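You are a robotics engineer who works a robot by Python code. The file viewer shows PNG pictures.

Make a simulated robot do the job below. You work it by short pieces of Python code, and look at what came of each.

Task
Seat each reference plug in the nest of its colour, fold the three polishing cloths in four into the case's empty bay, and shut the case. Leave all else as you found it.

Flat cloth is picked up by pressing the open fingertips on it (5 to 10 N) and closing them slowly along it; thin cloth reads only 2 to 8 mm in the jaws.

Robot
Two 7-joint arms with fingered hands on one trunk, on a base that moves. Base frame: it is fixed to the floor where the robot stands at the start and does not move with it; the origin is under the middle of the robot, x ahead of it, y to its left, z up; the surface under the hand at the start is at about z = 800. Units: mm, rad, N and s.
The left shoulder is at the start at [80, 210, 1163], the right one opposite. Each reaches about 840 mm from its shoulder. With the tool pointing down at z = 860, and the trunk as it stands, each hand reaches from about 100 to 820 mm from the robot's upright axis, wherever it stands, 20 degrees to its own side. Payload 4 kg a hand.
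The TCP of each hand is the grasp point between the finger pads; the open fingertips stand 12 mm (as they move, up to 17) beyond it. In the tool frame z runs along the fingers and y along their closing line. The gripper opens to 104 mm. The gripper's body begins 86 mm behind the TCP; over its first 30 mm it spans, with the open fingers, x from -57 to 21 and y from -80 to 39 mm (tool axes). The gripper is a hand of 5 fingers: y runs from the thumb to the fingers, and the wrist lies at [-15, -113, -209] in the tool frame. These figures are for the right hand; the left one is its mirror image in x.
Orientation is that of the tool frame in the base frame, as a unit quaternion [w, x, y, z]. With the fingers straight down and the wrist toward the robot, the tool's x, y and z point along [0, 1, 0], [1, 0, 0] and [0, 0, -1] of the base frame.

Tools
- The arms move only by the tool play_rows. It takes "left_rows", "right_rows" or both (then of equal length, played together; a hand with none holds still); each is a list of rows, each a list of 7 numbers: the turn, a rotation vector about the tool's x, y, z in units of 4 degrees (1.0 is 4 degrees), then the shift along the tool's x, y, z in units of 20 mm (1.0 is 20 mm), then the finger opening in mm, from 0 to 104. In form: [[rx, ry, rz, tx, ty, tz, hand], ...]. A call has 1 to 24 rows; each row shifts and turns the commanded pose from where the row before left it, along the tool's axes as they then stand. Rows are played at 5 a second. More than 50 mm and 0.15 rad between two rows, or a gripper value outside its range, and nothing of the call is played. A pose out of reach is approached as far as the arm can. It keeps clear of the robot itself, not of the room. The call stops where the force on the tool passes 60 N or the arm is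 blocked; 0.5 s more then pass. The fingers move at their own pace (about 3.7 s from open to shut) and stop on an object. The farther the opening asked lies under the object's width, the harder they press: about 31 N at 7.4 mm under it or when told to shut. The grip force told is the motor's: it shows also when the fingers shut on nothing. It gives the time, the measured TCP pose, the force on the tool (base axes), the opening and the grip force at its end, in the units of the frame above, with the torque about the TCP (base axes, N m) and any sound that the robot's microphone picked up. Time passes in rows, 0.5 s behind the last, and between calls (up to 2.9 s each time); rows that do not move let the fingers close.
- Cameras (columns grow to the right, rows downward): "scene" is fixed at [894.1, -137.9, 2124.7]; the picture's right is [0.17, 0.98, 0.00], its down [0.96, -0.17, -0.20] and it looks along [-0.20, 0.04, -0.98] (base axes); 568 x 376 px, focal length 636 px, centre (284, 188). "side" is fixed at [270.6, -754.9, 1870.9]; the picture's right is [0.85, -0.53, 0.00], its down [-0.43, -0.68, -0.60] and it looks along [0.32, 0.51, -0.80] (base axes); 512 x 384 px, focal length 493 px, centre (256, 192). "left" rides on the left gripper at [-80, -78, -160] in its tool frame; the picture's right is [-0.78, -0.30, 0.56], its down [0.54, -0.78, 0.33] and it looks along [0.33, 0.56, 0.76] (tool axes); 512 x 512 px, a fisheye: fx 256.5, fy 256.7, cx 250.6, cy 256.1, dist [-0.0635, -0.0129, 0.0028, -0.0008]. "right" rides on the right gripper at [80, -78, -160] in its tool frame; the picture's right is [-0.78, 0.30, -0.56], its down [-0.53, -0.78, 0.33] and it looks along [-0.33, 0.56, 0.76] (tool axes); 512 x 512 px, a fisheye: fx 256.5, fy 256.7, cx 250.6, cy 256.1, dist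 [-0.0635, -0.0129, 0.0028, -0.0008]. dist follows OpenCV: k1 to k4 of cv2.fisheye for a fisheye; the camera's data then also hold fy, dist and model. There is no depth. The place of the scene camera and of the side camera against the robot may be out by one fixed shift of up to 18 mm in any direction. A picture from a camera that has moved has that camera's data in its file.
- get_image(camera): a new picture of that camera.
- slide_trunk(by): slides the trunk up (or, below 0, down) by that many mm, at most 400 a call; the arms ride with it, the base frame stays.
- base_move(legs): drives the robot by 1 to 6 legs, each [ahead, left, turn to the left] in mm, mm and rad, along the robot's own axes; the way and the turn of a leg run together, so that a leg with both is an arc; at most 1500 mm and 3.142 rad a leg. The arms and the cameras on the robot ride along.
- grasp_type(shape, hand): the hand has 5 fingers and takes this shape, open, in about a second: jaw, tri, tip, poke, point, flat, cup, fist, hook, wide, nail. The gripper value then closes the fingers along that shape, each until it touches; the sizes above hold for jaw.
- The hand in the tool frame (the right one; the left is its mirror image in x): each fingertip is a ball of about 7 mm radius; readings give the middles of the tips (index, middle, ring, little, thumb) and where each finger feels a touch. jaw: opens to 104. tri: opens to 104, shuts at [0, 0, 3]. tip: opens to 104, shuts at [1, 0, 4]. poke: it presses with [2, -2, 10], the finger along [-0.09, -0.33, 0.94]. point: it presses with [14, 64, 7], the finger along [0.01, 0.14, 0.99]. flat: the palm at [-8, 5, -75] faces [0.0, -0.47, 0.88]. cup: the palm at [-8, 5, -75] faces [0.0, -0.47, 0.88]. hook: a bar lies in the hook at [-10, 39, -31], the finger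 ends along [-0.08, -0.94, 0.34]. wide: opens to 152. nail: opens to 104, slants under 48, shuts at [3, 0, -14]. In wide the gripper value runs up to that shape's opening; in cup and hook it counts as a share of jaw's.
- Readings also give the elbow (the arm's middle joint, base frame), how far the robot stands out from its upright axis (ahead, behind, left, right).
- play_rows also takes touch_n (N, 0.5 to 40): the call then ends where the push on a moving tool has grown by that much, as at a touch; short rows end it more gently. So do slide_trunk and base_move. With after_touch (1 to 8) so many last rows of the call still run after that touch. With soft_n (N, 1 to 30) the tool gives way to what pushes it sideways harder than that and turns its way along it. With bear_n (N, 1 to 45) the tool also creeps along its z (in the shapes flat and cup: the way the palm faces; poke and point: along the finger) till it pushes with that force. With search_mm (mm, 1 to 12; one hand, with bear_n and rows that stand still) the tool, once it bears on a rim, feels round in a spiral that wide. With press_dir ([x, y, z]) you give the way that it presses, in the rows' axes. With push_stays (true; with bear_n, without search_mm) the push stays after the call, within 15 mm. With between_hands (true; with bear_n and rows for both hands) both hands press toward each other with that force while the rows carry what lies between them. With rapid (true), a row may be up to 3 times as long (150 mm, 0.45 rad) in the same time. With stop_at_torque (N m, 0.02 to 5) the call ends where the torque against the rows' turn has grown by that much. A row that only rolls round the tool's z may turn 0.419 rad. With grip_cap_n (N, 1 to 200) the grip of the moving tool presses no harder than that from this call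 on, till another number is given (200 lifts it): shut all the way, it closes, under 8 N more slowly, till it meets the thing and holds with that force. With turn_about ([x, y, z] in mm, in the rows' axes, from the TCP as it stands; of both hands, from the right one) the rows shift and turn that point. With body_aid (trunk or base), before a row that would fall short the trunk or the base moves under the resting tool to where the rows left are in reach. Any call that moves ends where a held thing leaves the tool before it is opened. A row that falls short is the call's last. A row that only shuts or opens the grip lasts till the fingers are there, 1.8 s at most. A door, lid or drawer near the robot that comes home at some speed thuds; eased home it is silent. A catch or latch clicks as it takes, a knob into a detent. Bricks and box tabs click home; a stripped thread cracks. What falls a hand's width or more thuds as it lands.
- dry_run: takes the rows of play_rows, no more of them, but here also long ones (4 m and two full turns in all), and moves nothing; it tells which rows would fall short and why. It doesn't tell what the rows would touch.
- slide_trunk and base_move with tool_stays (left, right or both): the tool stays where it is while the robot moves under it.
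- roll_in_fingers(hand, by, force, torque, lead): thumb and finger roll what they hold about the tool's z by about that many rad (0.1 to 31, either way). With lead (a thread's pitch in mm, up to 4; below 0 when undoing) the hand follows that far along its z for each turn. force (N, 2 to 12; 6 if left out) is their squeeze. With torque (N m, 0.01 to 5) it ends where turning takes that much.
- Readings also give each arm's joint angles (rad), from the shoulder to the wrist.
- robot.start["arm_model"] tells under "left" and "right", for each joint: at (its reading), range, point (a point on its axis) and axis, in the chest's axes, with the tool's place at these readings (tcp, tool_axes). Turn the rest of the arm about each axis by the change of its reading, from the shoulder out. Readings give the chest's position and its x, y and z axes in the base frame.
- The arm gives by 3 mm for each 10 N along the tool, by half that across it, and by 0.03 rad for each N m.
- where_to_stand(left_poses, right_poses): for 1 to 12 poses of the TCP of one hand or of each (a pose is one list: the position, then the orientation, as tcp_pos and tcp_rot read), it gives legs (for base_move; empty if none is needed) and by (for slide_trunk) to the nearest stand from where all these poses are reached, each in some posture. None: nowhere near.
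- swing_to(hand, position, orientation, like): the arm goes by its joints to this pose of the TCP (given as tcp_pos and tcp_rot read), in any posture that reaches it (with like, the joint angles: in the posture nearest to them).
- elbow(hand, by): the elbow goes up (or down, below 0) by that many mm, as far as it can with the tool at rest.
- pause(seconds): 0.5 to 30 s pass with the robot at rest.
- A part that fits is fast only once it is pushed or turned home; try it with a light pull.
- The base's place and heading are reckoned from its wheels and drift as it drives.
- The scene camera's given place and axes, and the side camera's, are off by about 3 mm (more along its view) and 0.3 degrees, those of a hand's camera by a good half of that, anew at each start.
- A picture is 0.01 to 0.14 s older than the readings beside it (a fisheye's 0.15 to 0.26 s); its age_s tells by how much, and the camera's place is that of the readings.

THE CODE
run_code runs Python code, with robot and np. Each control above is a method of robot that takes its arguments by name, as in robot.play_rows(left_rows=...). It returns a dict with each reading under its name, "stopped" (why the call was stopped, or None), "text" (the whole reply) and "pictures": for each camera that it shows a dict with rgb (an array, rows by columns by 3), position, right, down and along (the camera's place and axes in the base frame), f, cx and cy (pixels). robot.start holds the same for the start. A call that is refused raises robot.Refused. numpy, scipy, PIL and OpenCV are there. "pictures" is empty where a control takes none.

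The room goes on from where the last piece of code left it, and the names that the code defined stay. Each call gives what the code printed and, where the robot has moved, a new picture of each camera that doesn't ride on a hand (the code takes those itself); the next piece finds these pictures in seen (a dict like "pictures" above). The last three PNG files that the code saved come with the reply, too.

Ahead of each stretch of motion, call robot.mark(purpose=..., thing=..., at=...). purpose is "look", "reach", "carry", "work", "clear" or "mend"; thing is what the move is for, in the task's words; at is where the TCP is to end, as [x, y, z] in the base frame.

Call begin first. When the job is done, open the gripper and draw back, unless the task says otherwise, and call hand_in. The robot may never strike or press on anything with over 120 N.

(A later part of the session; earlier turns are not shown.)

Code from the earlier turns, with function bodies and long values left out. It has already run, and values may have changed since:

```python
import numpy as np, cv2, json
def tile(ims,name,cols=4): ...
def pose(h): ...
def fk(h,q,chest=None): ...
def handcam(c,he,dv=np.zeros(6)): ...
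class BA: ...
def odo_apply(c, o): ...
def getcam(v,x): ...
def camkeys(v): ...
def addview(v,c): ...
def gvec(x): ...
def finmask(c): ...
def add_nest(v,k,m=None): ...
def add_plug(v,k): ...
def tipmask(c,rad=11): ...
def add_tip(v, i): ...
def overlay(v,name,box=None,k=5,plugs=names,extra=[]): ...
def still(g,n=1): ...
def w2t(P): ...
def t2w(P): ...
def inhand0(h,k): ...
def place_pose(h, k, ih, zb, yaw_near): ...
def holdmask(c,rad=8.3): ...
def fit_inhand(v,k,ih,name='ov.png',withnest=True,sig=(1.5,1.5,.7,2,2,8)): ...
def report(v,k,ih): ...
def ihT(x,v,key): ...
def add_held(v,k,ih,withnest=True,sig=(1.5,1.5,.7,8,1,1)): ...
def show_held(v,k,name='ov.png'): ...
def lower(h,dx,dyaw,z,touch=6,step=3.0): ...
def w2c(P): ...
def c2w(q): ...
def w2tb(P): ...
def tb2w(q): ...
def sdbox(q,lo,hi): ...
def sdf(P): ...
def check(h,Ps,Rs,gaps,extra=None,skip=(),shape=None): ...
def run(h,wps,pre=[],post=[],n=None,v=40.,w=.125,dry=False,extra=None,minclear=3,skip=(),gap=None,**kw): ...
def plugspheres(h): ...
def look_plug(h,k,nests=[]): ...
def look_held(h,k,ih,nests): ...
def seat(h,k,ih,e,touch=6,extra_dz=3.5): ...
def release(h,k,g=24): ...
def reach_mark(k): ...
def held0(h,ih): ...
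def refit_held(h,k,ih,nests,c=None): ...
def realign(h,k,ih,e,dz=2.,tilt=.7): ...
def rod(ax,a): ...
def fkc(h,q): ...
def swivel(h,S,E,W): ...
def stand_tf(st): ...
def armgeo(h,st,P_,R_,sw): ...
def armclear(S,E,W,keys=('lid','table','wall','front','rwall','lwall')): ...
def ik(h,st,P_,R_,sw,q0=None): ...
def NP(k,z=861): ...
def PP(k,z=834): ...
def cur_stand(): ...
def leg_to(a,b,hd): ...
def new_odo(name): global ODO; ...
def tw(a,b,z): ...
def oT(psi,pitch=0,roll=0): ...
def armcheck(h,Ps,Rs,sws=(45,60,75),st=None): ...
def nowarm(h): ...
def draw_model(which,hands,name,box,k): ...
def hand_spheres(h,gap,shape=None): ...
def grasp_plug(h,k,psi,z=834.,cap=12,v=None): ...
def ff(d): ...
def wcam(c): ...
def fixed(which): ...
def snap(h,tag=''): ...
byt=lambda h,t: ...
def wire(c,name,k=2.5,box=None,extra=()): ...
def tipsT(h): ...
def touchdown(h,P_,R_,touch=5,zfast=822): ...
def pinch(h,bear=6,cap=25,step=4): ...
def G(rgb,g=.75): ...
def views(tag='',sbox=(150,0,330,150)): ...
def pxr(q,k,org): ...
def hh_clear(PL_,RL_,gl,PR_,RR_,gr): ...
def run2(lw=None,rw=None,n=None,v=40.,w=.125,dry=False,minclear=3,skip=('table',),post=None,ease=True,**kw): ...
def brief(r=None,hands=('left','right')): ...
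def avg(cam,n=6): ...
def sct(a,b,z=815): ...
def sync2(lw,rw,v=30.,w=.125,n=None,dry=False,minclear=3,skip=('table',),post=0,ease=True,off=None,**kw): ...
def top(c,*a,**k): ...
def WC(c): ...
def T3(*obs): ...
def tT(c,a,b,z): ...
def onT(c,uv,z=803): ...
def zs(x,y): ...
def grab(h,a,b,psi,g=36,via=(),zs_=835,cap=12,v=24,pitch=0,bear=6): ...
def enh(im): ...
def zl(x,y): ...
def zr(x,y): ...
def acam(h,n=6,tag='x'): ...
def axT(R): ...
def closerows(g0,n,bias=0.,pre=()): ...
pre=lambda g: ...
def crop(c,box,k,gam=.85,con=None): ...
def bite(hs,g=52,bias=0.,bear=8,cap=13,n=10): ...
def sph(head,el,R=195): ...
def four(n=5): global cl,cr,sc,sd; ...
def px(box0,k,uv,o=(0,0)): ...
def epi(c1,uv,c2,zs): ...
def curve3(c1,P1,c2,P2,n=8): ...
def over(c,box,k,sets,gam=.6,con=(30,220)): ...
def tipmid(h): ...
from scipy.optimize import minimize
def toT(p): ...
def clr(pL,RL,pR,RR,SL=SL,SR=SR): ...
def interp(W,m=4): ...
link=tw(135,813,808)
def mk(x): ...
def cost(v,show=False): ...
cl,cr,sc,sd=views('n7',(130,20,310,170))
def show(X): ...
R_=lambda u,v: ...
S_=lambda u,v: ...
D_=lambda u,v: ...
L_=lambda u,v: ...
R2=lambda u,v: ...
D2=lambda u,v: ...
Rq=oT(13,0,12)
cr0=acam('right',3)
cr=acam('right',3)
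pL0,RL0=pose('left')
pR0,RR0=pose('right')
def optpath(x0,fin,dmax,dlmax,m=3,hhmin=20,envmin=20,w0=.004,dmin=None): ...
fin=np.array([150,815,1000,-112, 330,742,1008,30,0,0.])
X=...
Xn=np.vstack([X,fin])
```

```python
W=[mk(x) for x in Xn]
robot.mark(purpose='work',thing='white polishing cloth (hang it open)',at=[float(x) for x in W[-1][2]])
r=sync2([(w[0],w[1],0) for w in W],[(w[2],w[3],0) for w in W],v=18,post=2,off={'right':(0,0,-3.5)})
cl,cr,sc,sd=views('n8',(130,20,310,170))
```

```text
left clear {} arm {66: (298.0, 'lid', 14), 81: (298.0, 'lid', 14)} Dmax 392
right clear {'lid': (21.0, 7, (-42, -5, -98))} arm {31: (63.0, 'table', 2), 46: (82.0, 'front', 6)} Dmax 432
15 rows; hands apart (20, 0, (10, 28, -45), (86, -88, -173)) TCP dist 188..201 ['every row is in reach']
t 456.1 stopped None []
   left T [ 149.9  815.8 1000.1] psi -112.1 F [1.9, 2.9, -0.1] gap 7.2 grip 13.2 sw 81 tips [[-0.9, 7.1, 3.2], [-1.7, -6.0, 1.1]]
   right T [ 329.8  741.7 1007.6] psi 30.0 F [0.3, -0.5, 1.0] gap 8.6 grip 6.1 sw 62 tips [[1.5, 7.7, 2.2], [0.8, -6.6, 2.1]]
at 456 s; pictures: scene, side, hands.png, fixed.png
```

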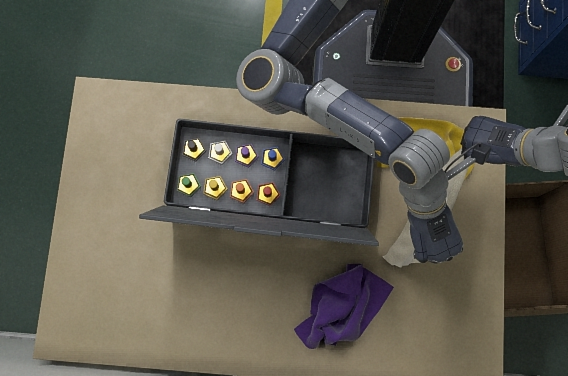

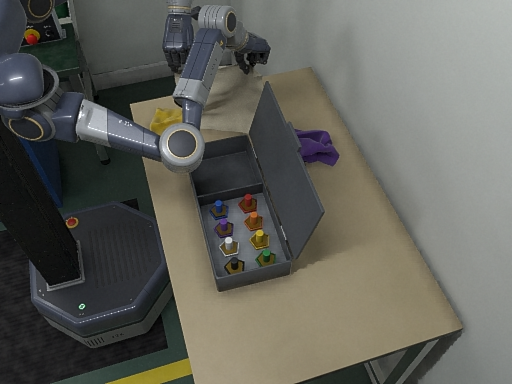

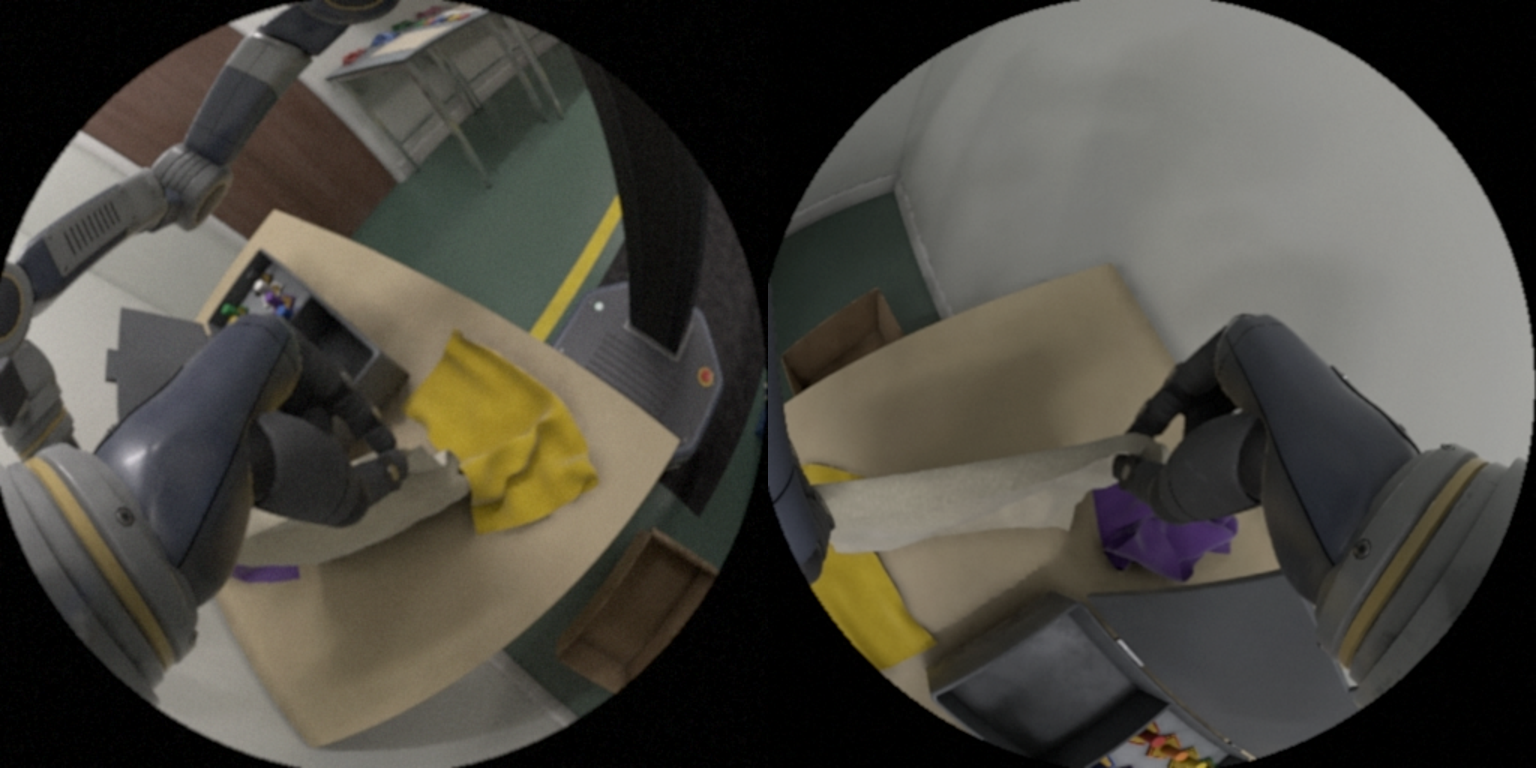

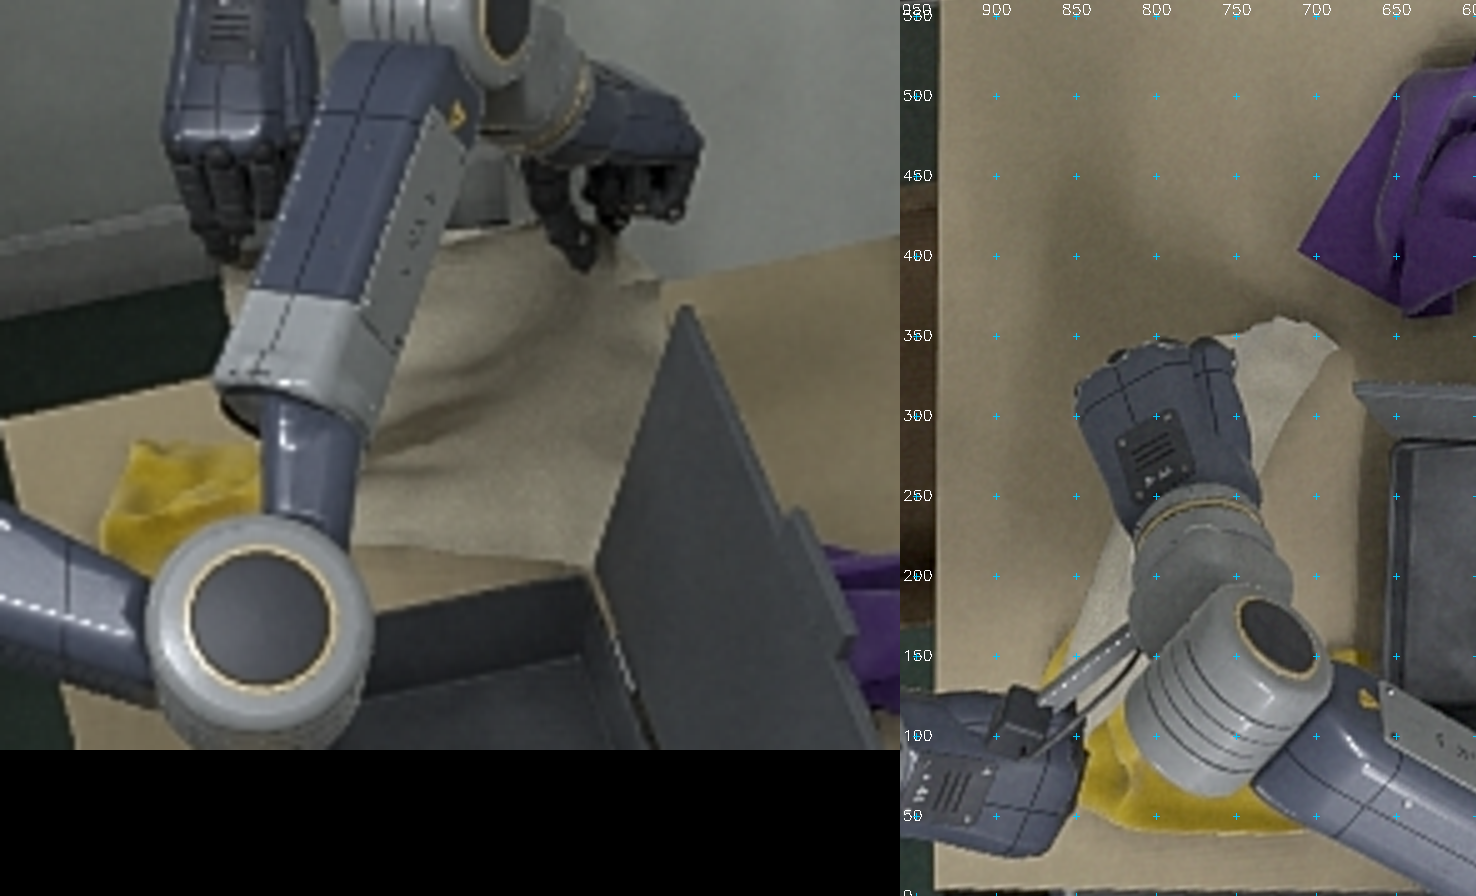

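```python
four(5)
tile([crop(cr,(20,260,280,420),3.6,gam=.7,con=(40,210)),crop(cl,(140,260,420,420),3.4,gam=.7,con=(40,210)),crop(sc,(370,200,470,290),9,gam=.7,con=(40,210)),crop(sd,(185,55,275,145),9,gam=.7,con=(40,210))],'u.png',2)
```

```text
at 456 s; pictures: u.png
```

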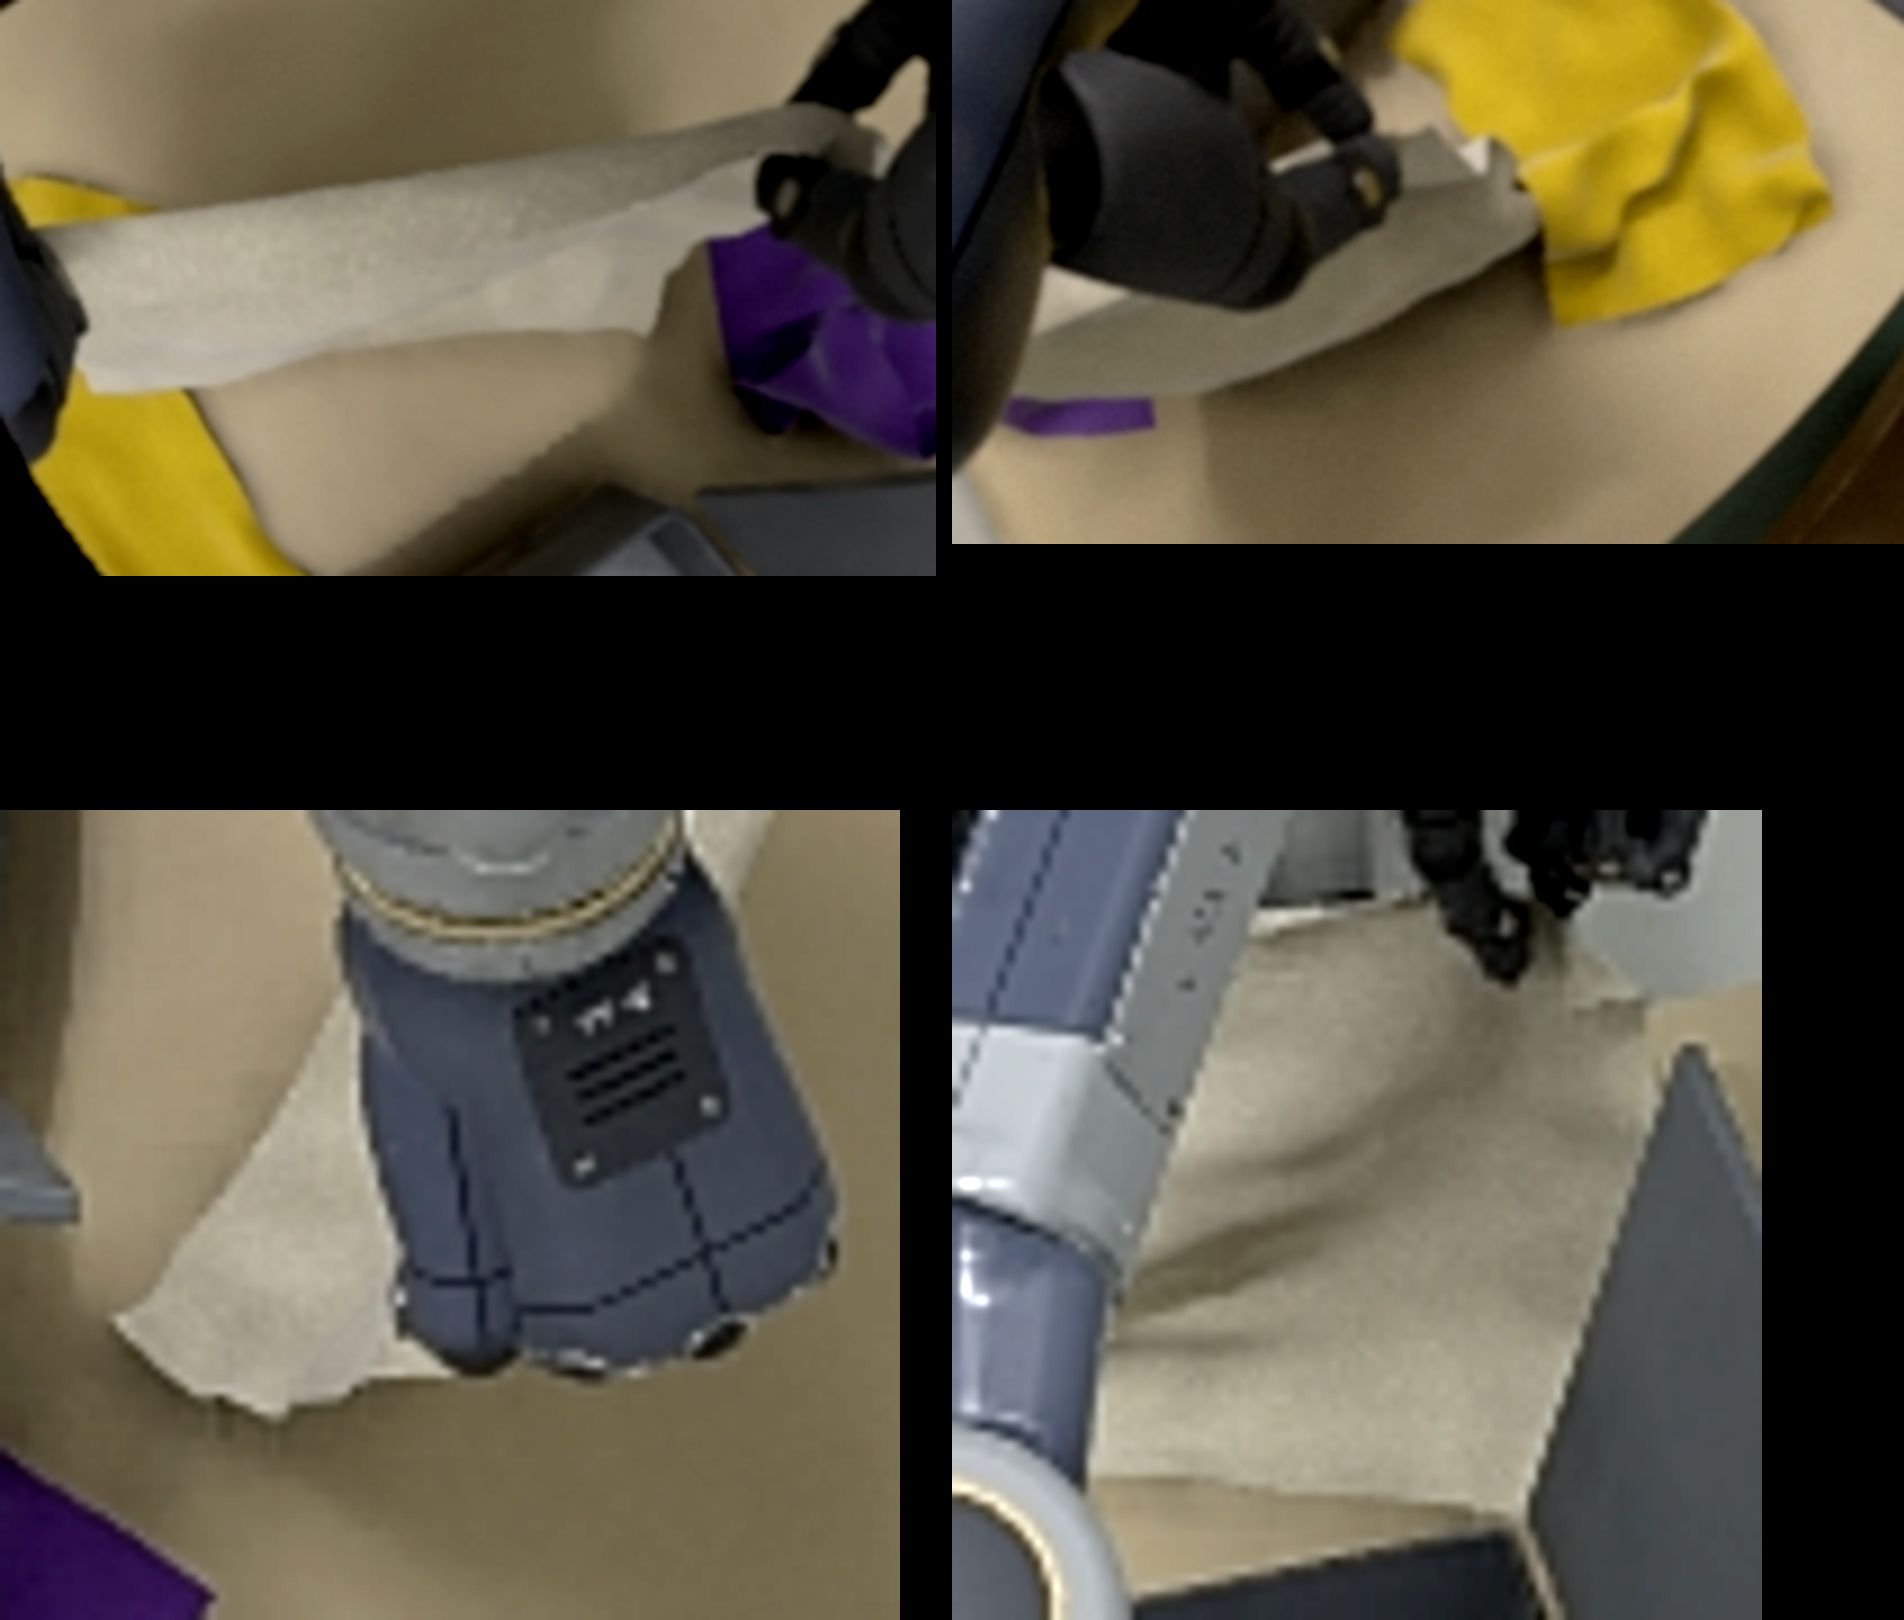

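```python
R_=lambda u,v:px((20,260),3.6,(u,v)); S_=lambda u,v:px((370,200),9,(u,v),(0,810)); D_=lambda u,v:px((185,55),9,(u,v),(952,810)); L_=lambda u,v:px((140,260),3.4,(u,v),(952,0))
print('W3',T3((cr,R_(650,335)),(sc,S_(115,1322))))
hem=curve3(sd,[D_(*p) for p in [(1095,1478),(1220,1480),(1400,1503),(1500,1520)]],cr,[R_(*p) for p in [(90,392),(200,387),(340,350),(520,330),(650,335)]],5)
print('side hem',T3((cr,R_(665,272)),(sc,S_(190,1392))),T3((cr,R_(700,240)),(sc,S_(280,1417))))
print('near',T3((cl,L_(1490,140)),(cr,R_(90,392))))
print(onT(cl,L_(1520,185),815),onT(cl,L_(1540,230),815),onT(cl,L_(1560,322),808))
```

```text
W3 (array([344.3, 685.6, 808.9]), array([ 0., -0., -0., -0.]))
(array([186.7, 762.5, 806.8]), array([ 0.1,  0. , -0. ,  0. ]))
(array([219.5, 753.6, 804.6]), array([ 0.3, -0. , -0.1,  0.1]))
(array([250.3, 741.6, 802. ]), array([ 0.2, -0. , -0.1,  0.1]))
(array([280.2, 727.5, 800.3]), array([ 0., -0., -0.,  0.]))
(array([309.5, 711.3, 799. ]), array([-0.1,  0. ,  0. , -0. ]))
side hem (array([361.5, 704. , 819.2]), array([-0. ,  1.1,  1.1,  0.9])) (array([367.1, 714.6, 857.5]), array([-0. , -0.3, -0.4, -0.3]))
near (array([142.5, 785. , 885.7]), array([-0. , -1.2,  0.7, -1.1]))
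[158.7 777.1 815. ] [166.8 797.7 815. ] [190.4 830.4 808. ]
at 456 s; pictures: none, as the robot has not moved
```

```python
e66=np.array([np.cos(np.radians(66)),np.sin(np.radians(66))]); bL=np.array([136.8,783.5]); bR=np.array([310.7,701.4])
def LP(s,z): q=bL+s*e66; return (tw(q[0],q[1],806+z),oT(-112),0)
def RP(s,z): q=bR+s*e66; return (tw(q[0],q[1],806+z),oT(32),0)
lw=[LP(82,152),LP(122,105),LP(146,66)]; rw=[RP(92,163),RP(130,116),RP(152,76)]
robot.mark(purpose='work',thing='white polishing cloth (first fold)',at=[float(x) for x in lw[-1][0]])
r=sync2(lw,rw,v=18,post=1)
cl,cr,sc,sd=views('n9',(130,20,310,170))
```

```text
left clear {} arm {66: (243.0, 'table', 11), 81: (243.0, 'table', 11)} Dmax 439
right clear {} arm {47: (92.0, 'lid', 10), 62: (91.0, 'lid', 10)} Dmax 508
12 rows; hands apart (41, 0, (15, -62, -142), (86, -88, -173)) TCP dist 193..194 ['every row is in reach']
t 459.3 stopped None []
   left T [196.7 916.5 871.7] psi -112.1 F [-1.4, 2.1, 0.1] gap 7.2 grip 13.0 sw 80 tips [[-0.9, 7.1, 3.2], [-1.7, -6.0, 1.1]]
   right T [373.  840.3 881.6] psi 31.8 F [-1.0, 0.1, 1.8] gap 8.6 grip 5.8 sw 63 tips [[1.5, 7.7, 2.2], [0.8, -6.6, 2.1]]
at 460 s; pictures: scene, side, hands.png, fixed.png
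```

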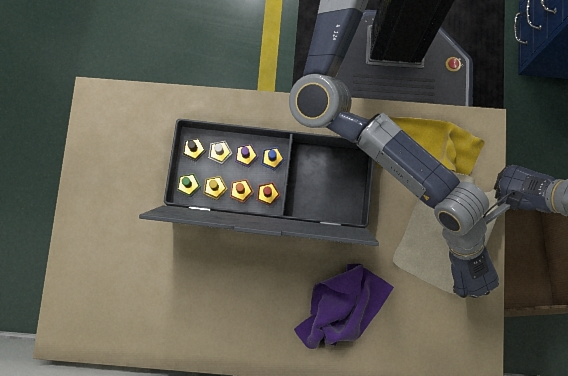

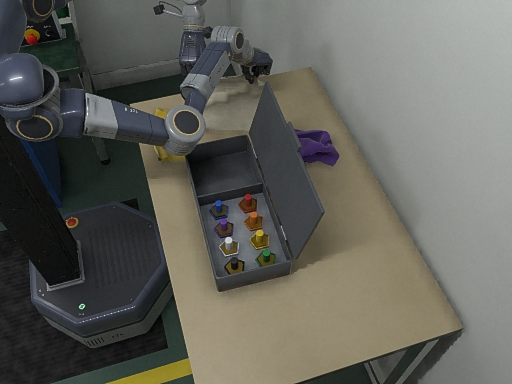

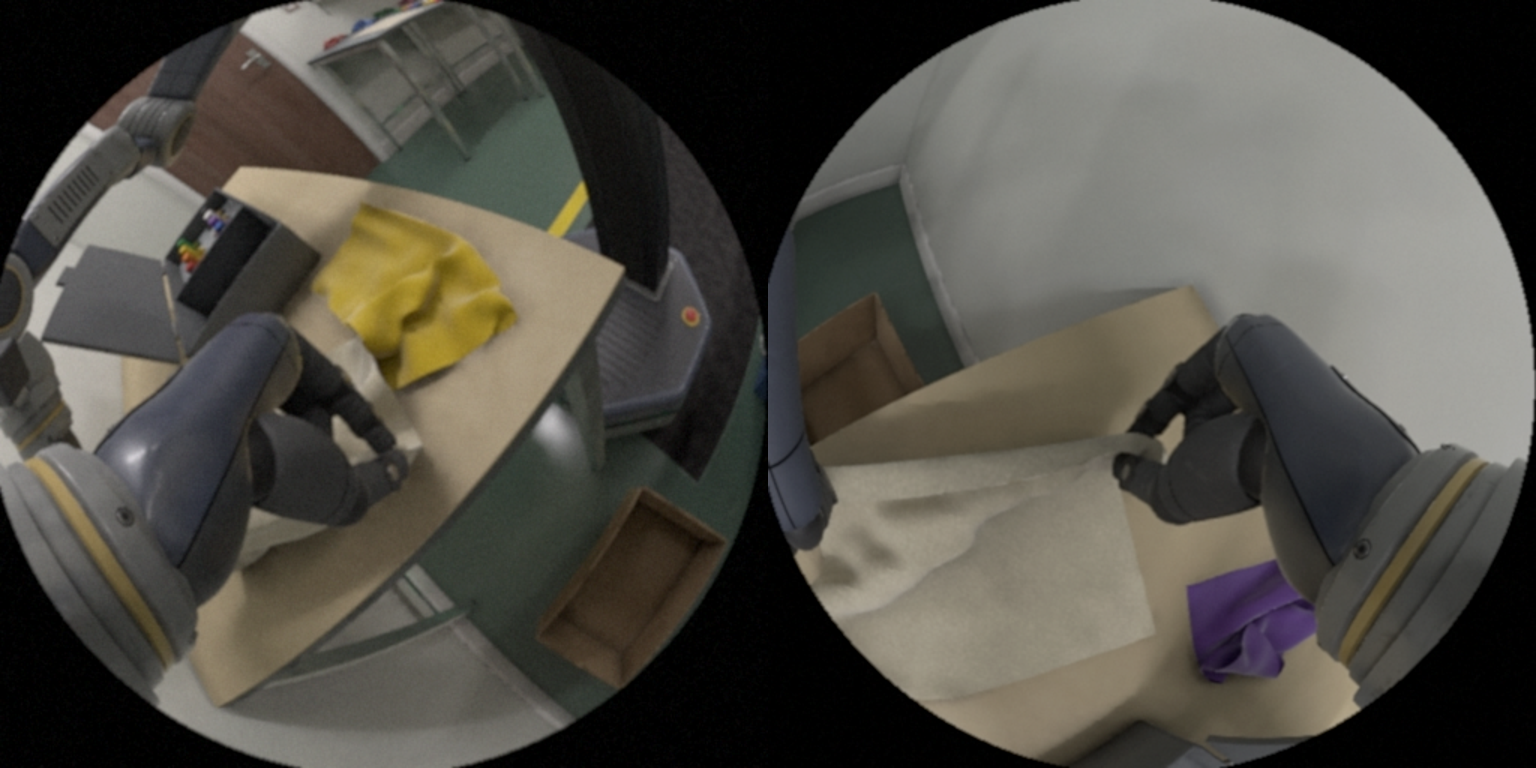

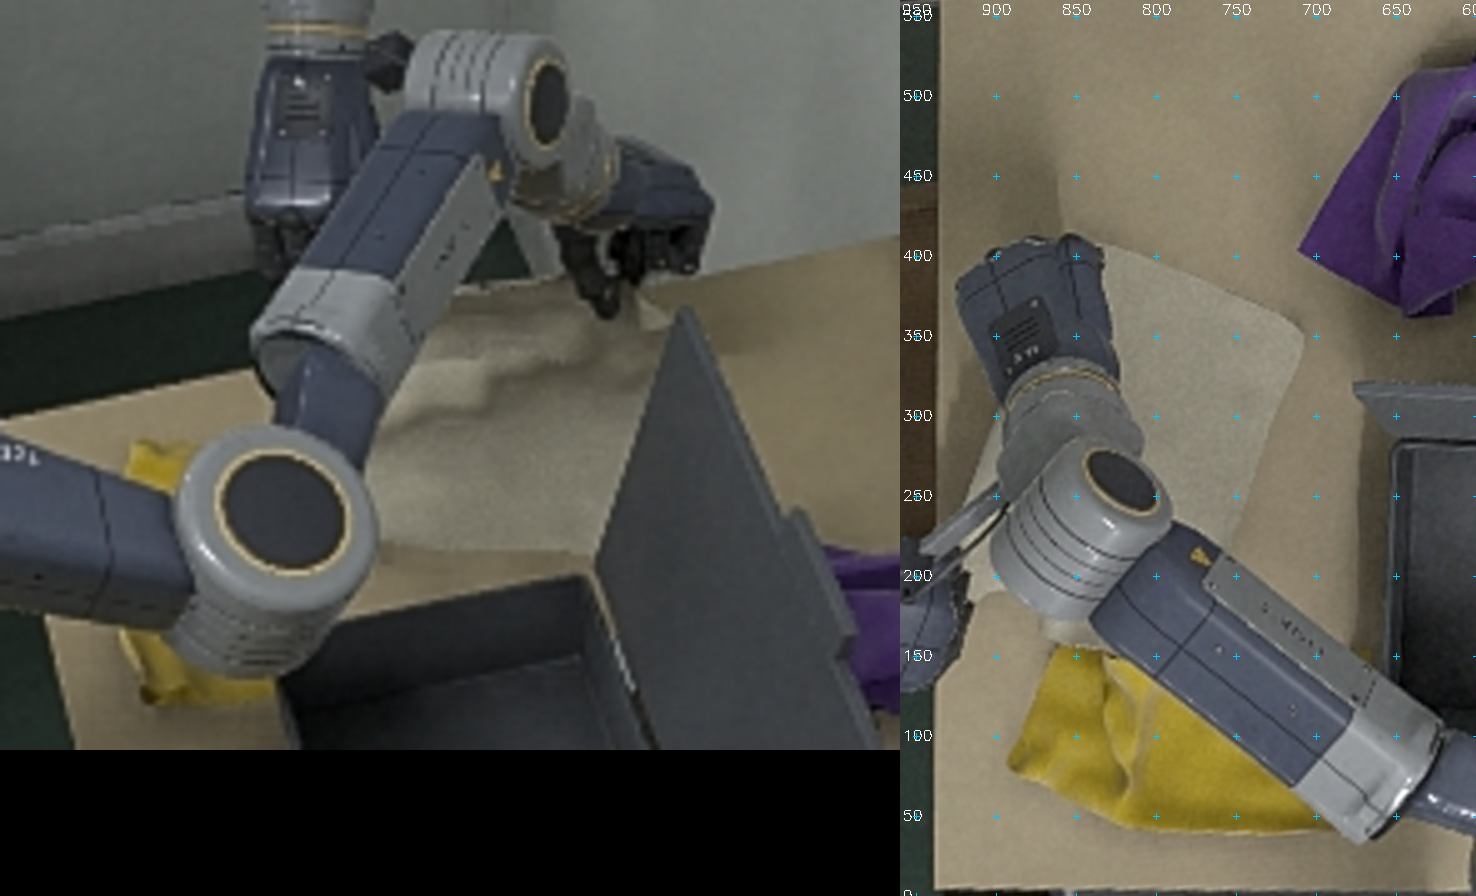

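```python
four(5)
tile([crop(cr,(0,270,280,490),3.3,gam=.7,con=(60,210)),crop(cl,(190,120,370,340),3.4,gam=.7,con=(40,210)),top(cr,140,440,670,930,z=803,k=3,gam=.7),top(cl,20,260,650,930,z=806,k=3.3,gam=.7)],'u.png',2)
```

```text
at 460 s; pictures: u.png
```

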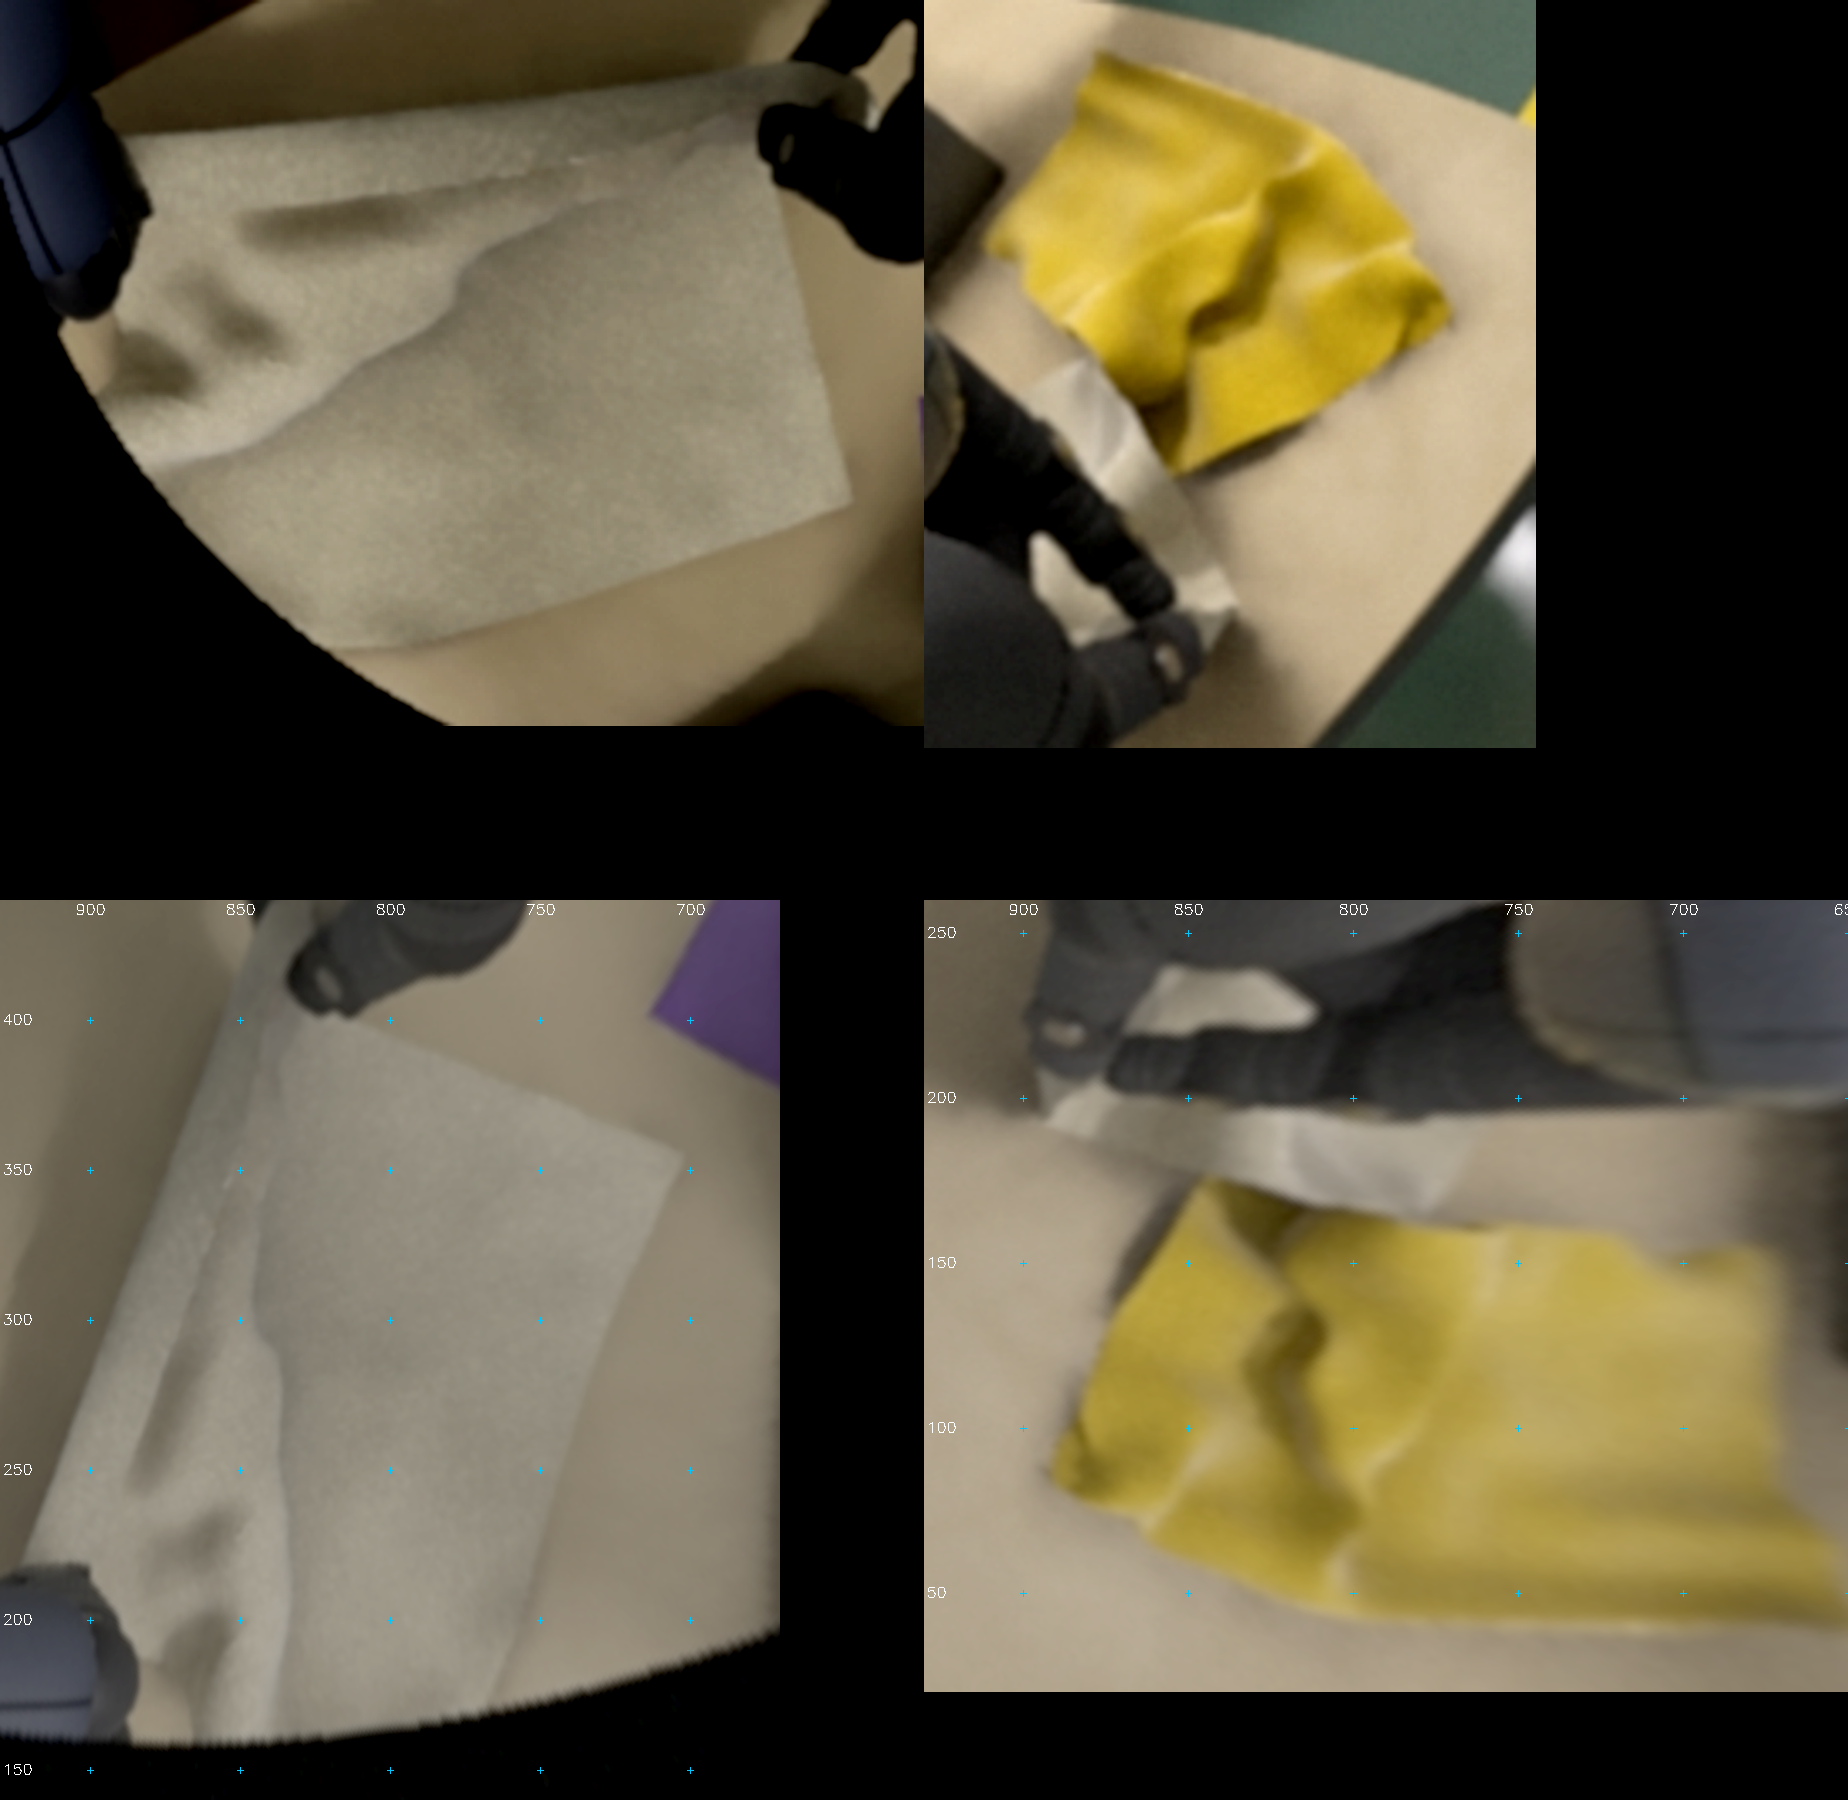

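```python
bL=bL+np.array([2.5,-1.]); 
r=run2(lw=[LP(178,62)],v=14,post={'left':still(0,1)})
four(4); print(np.linalg.norm(tipmid('left')-tipmid('right')))
tile([crop(cr,(0,250,280,490),3.3,gam=.7,con=(60,210)),crop(cl,(190,120,370,340),3.4,gam=.7,con=(40,210)),top(sc,20,440,650,980,z=803,k=2.2,gam=.7),crop(sd,(150,55,275,150),7,gam=.7,con=(40,210))],'u.png',2)
```

```text
left clear {} arm {65: (243.0, 'table', 0), 80: (243.0, 'table', 0)} Dmax 457
5 rows; hands apart (47, 0, (15, -62, -142), (86, -88, -173)) ['every row is in reach']
t 461.2 stopped None []
   left T [211.7 945.4 868. ] psi -112.0 F [-0.8, 0.6, -0.4] gap 7.2 grip 12.7 sw 80 tips [[-0.9, 7.1, 3.2], [-1.7, -6.0, 1.1]]
193.45592656776688
at 461 s; pictures: scene, side, u.png
```

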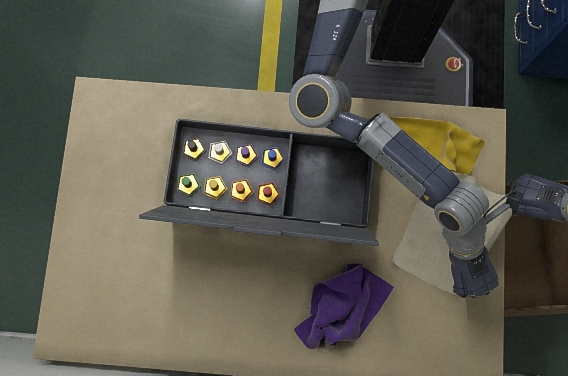

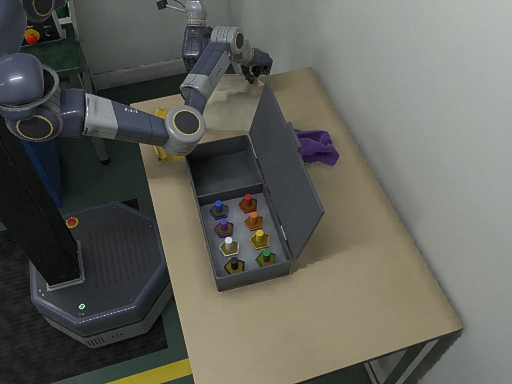

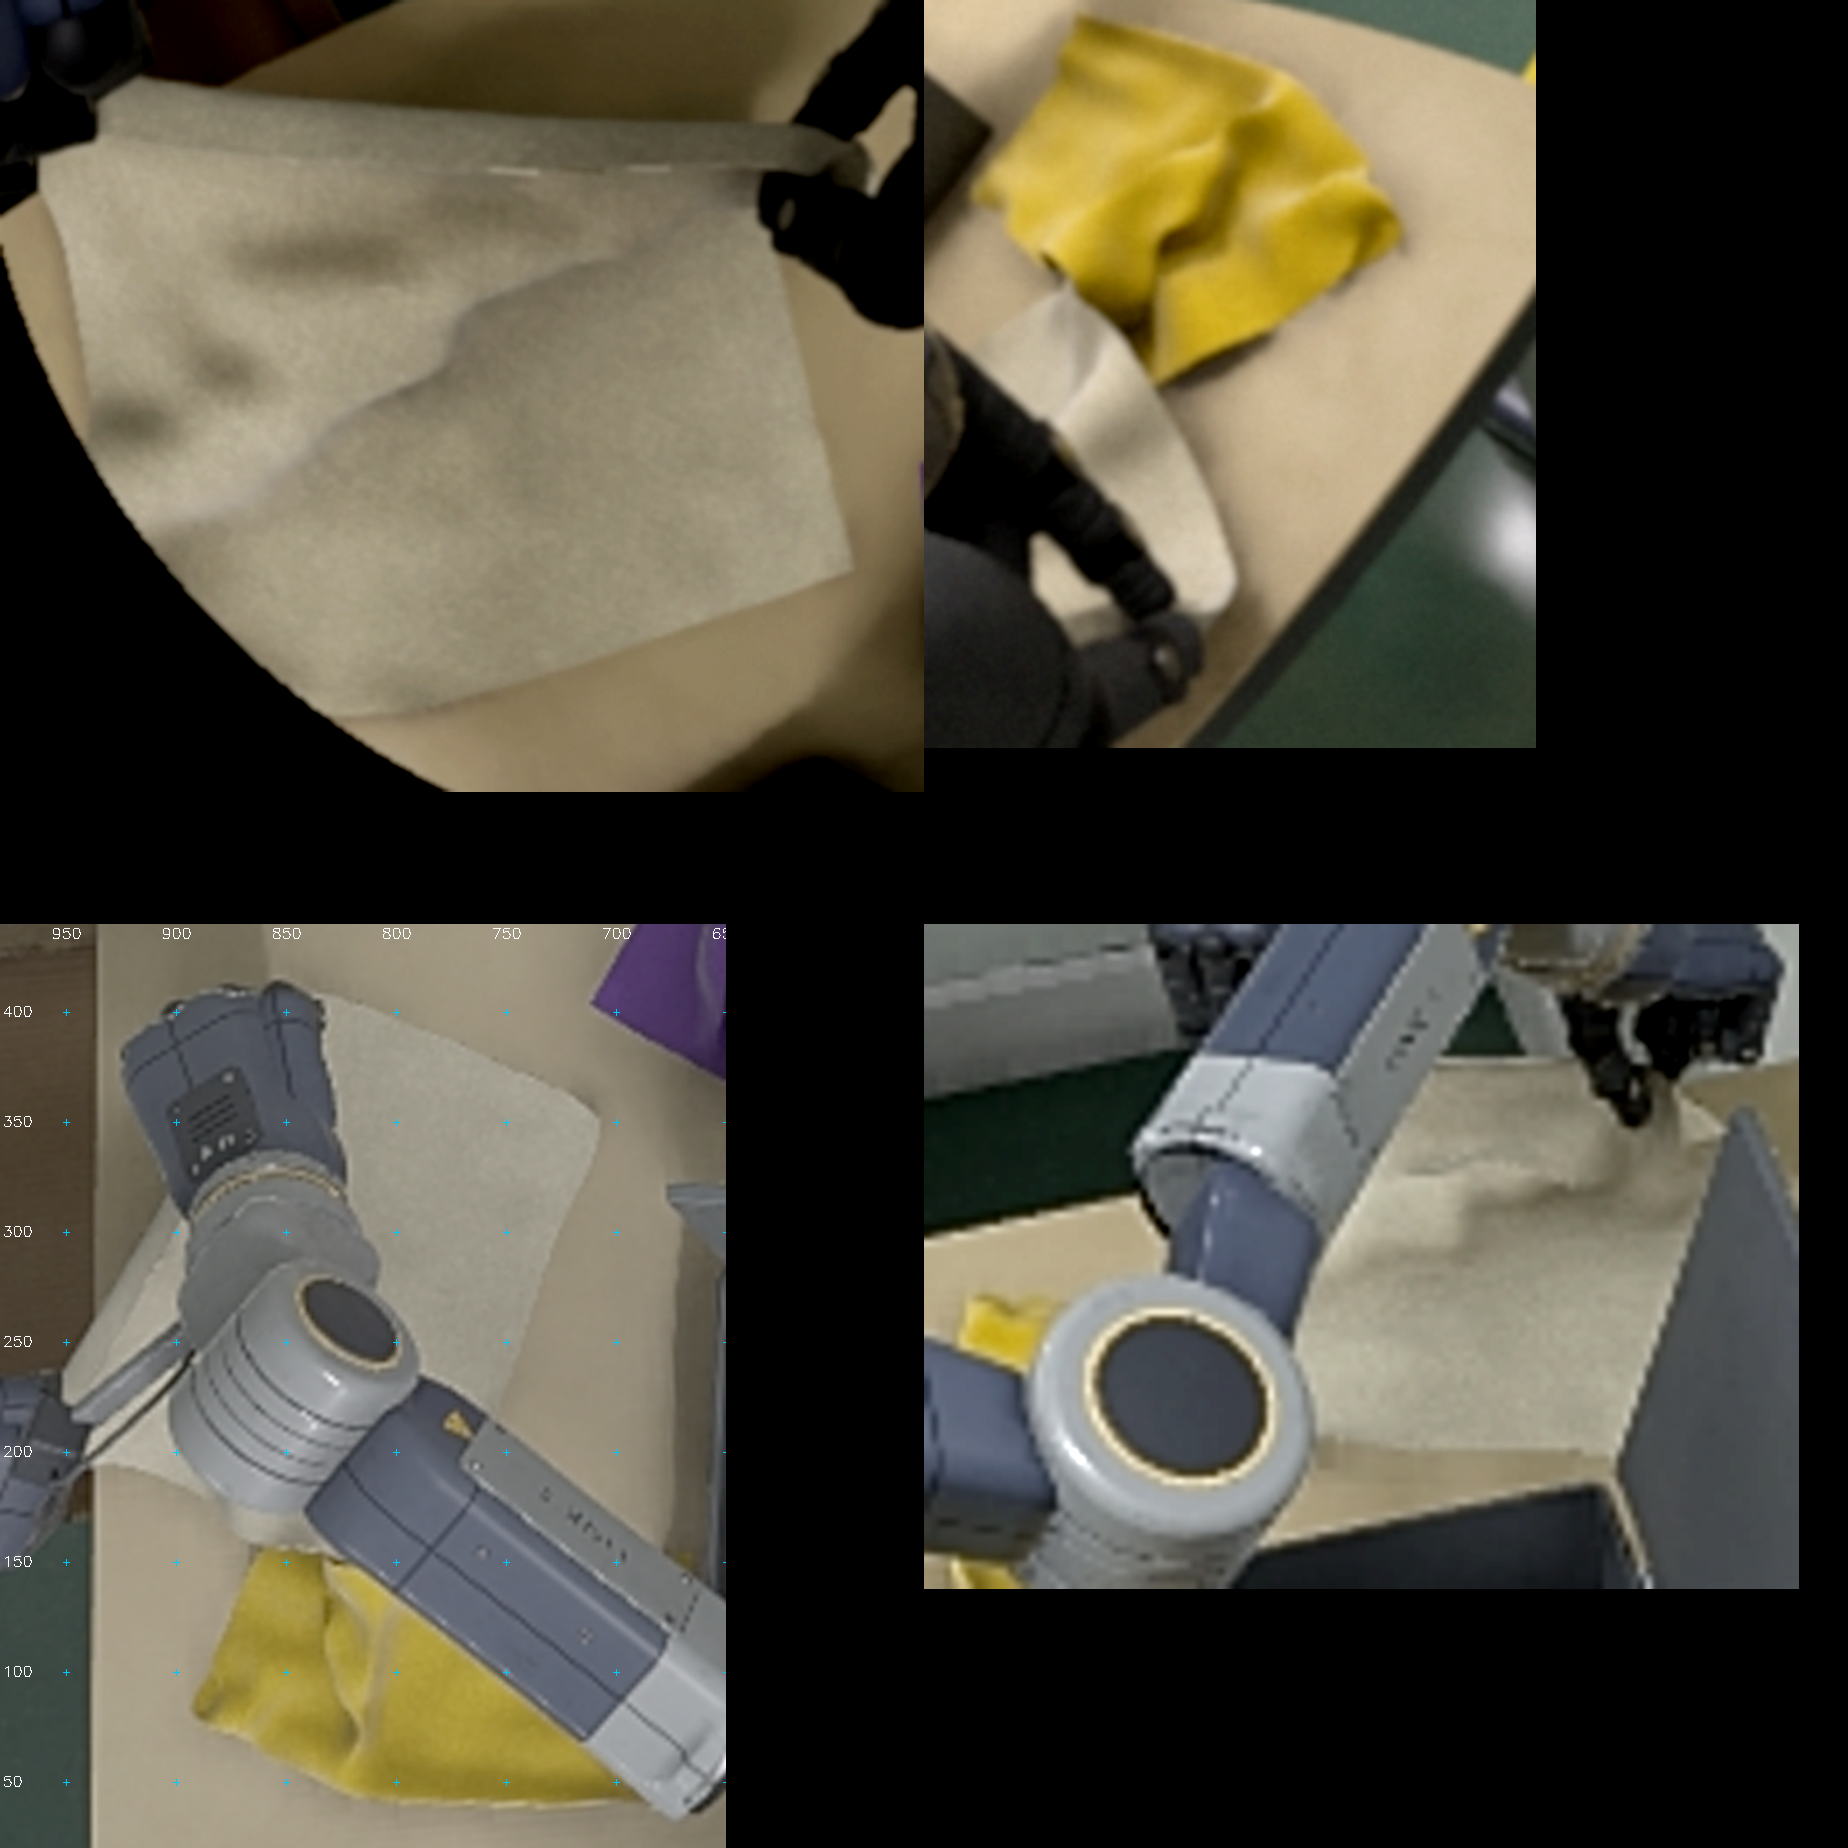

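```python
bL=bL-np.array([2.0,-0.8])
lw=[LP(132,76),LP(86,68),LP(54,40),LP(40,18)]; rw=[RP(136,84),RP(94,74),RP(62,44),RP(50,16)]
robot.mark(purpose='work',thing='white polishing cloth (first fold)',at=[float(x) for x in lw[-1][0]])
r=sync2(lw,rw,v=18,post=1)
four(4)
tile([crop(cr,(0,170,300,450),3.1,gam=.7,con=(40,210)),crop(cl,(100,170,400,450),3.1,gam=.7,con=(40,210)),top(sc,20,440,650,980,z=803,k=2.2,gam=.7),crop(sd,(150,55,275,150),7,gam=.7,con=(40,210))],'u.png',2)
```

```text
left clear {} arm {65: (185.0, 'table', 11), 80: (185.0, 'table', 11)} Dmax 453
right clear {'lid': (25.9, 11, (-15, -62, -142))} arm {48: (51.0, 'lid', 11), 63: (51.0, 'lid', 11)} Dmax 508
12 rows; hands apart (36, 11, (34, -35, -118), (86, -88, -173)) TCP dist 192..193 ['every row is in reach']
t 464.0 stopped None []
   left T [153.5 818.9 824.6] psi -112.0 F [1.8, 2.8, -0.6] gap 7.2 grip 13.0 sw 79 tips [[-0.9, 7.1, 3.2], [-1.7, -6.0, 1.1]]
   right T [330.8 746.4 822.3] psi 32.3 F [-0.7, 0.7, 1.5] gap 8.6 grip 5.8 sw 61 tips [[1.5, 7.7, 2.2], [0.8, -6.6, 2.1]]
at 464 s; pictures: scene, side, u.png
```

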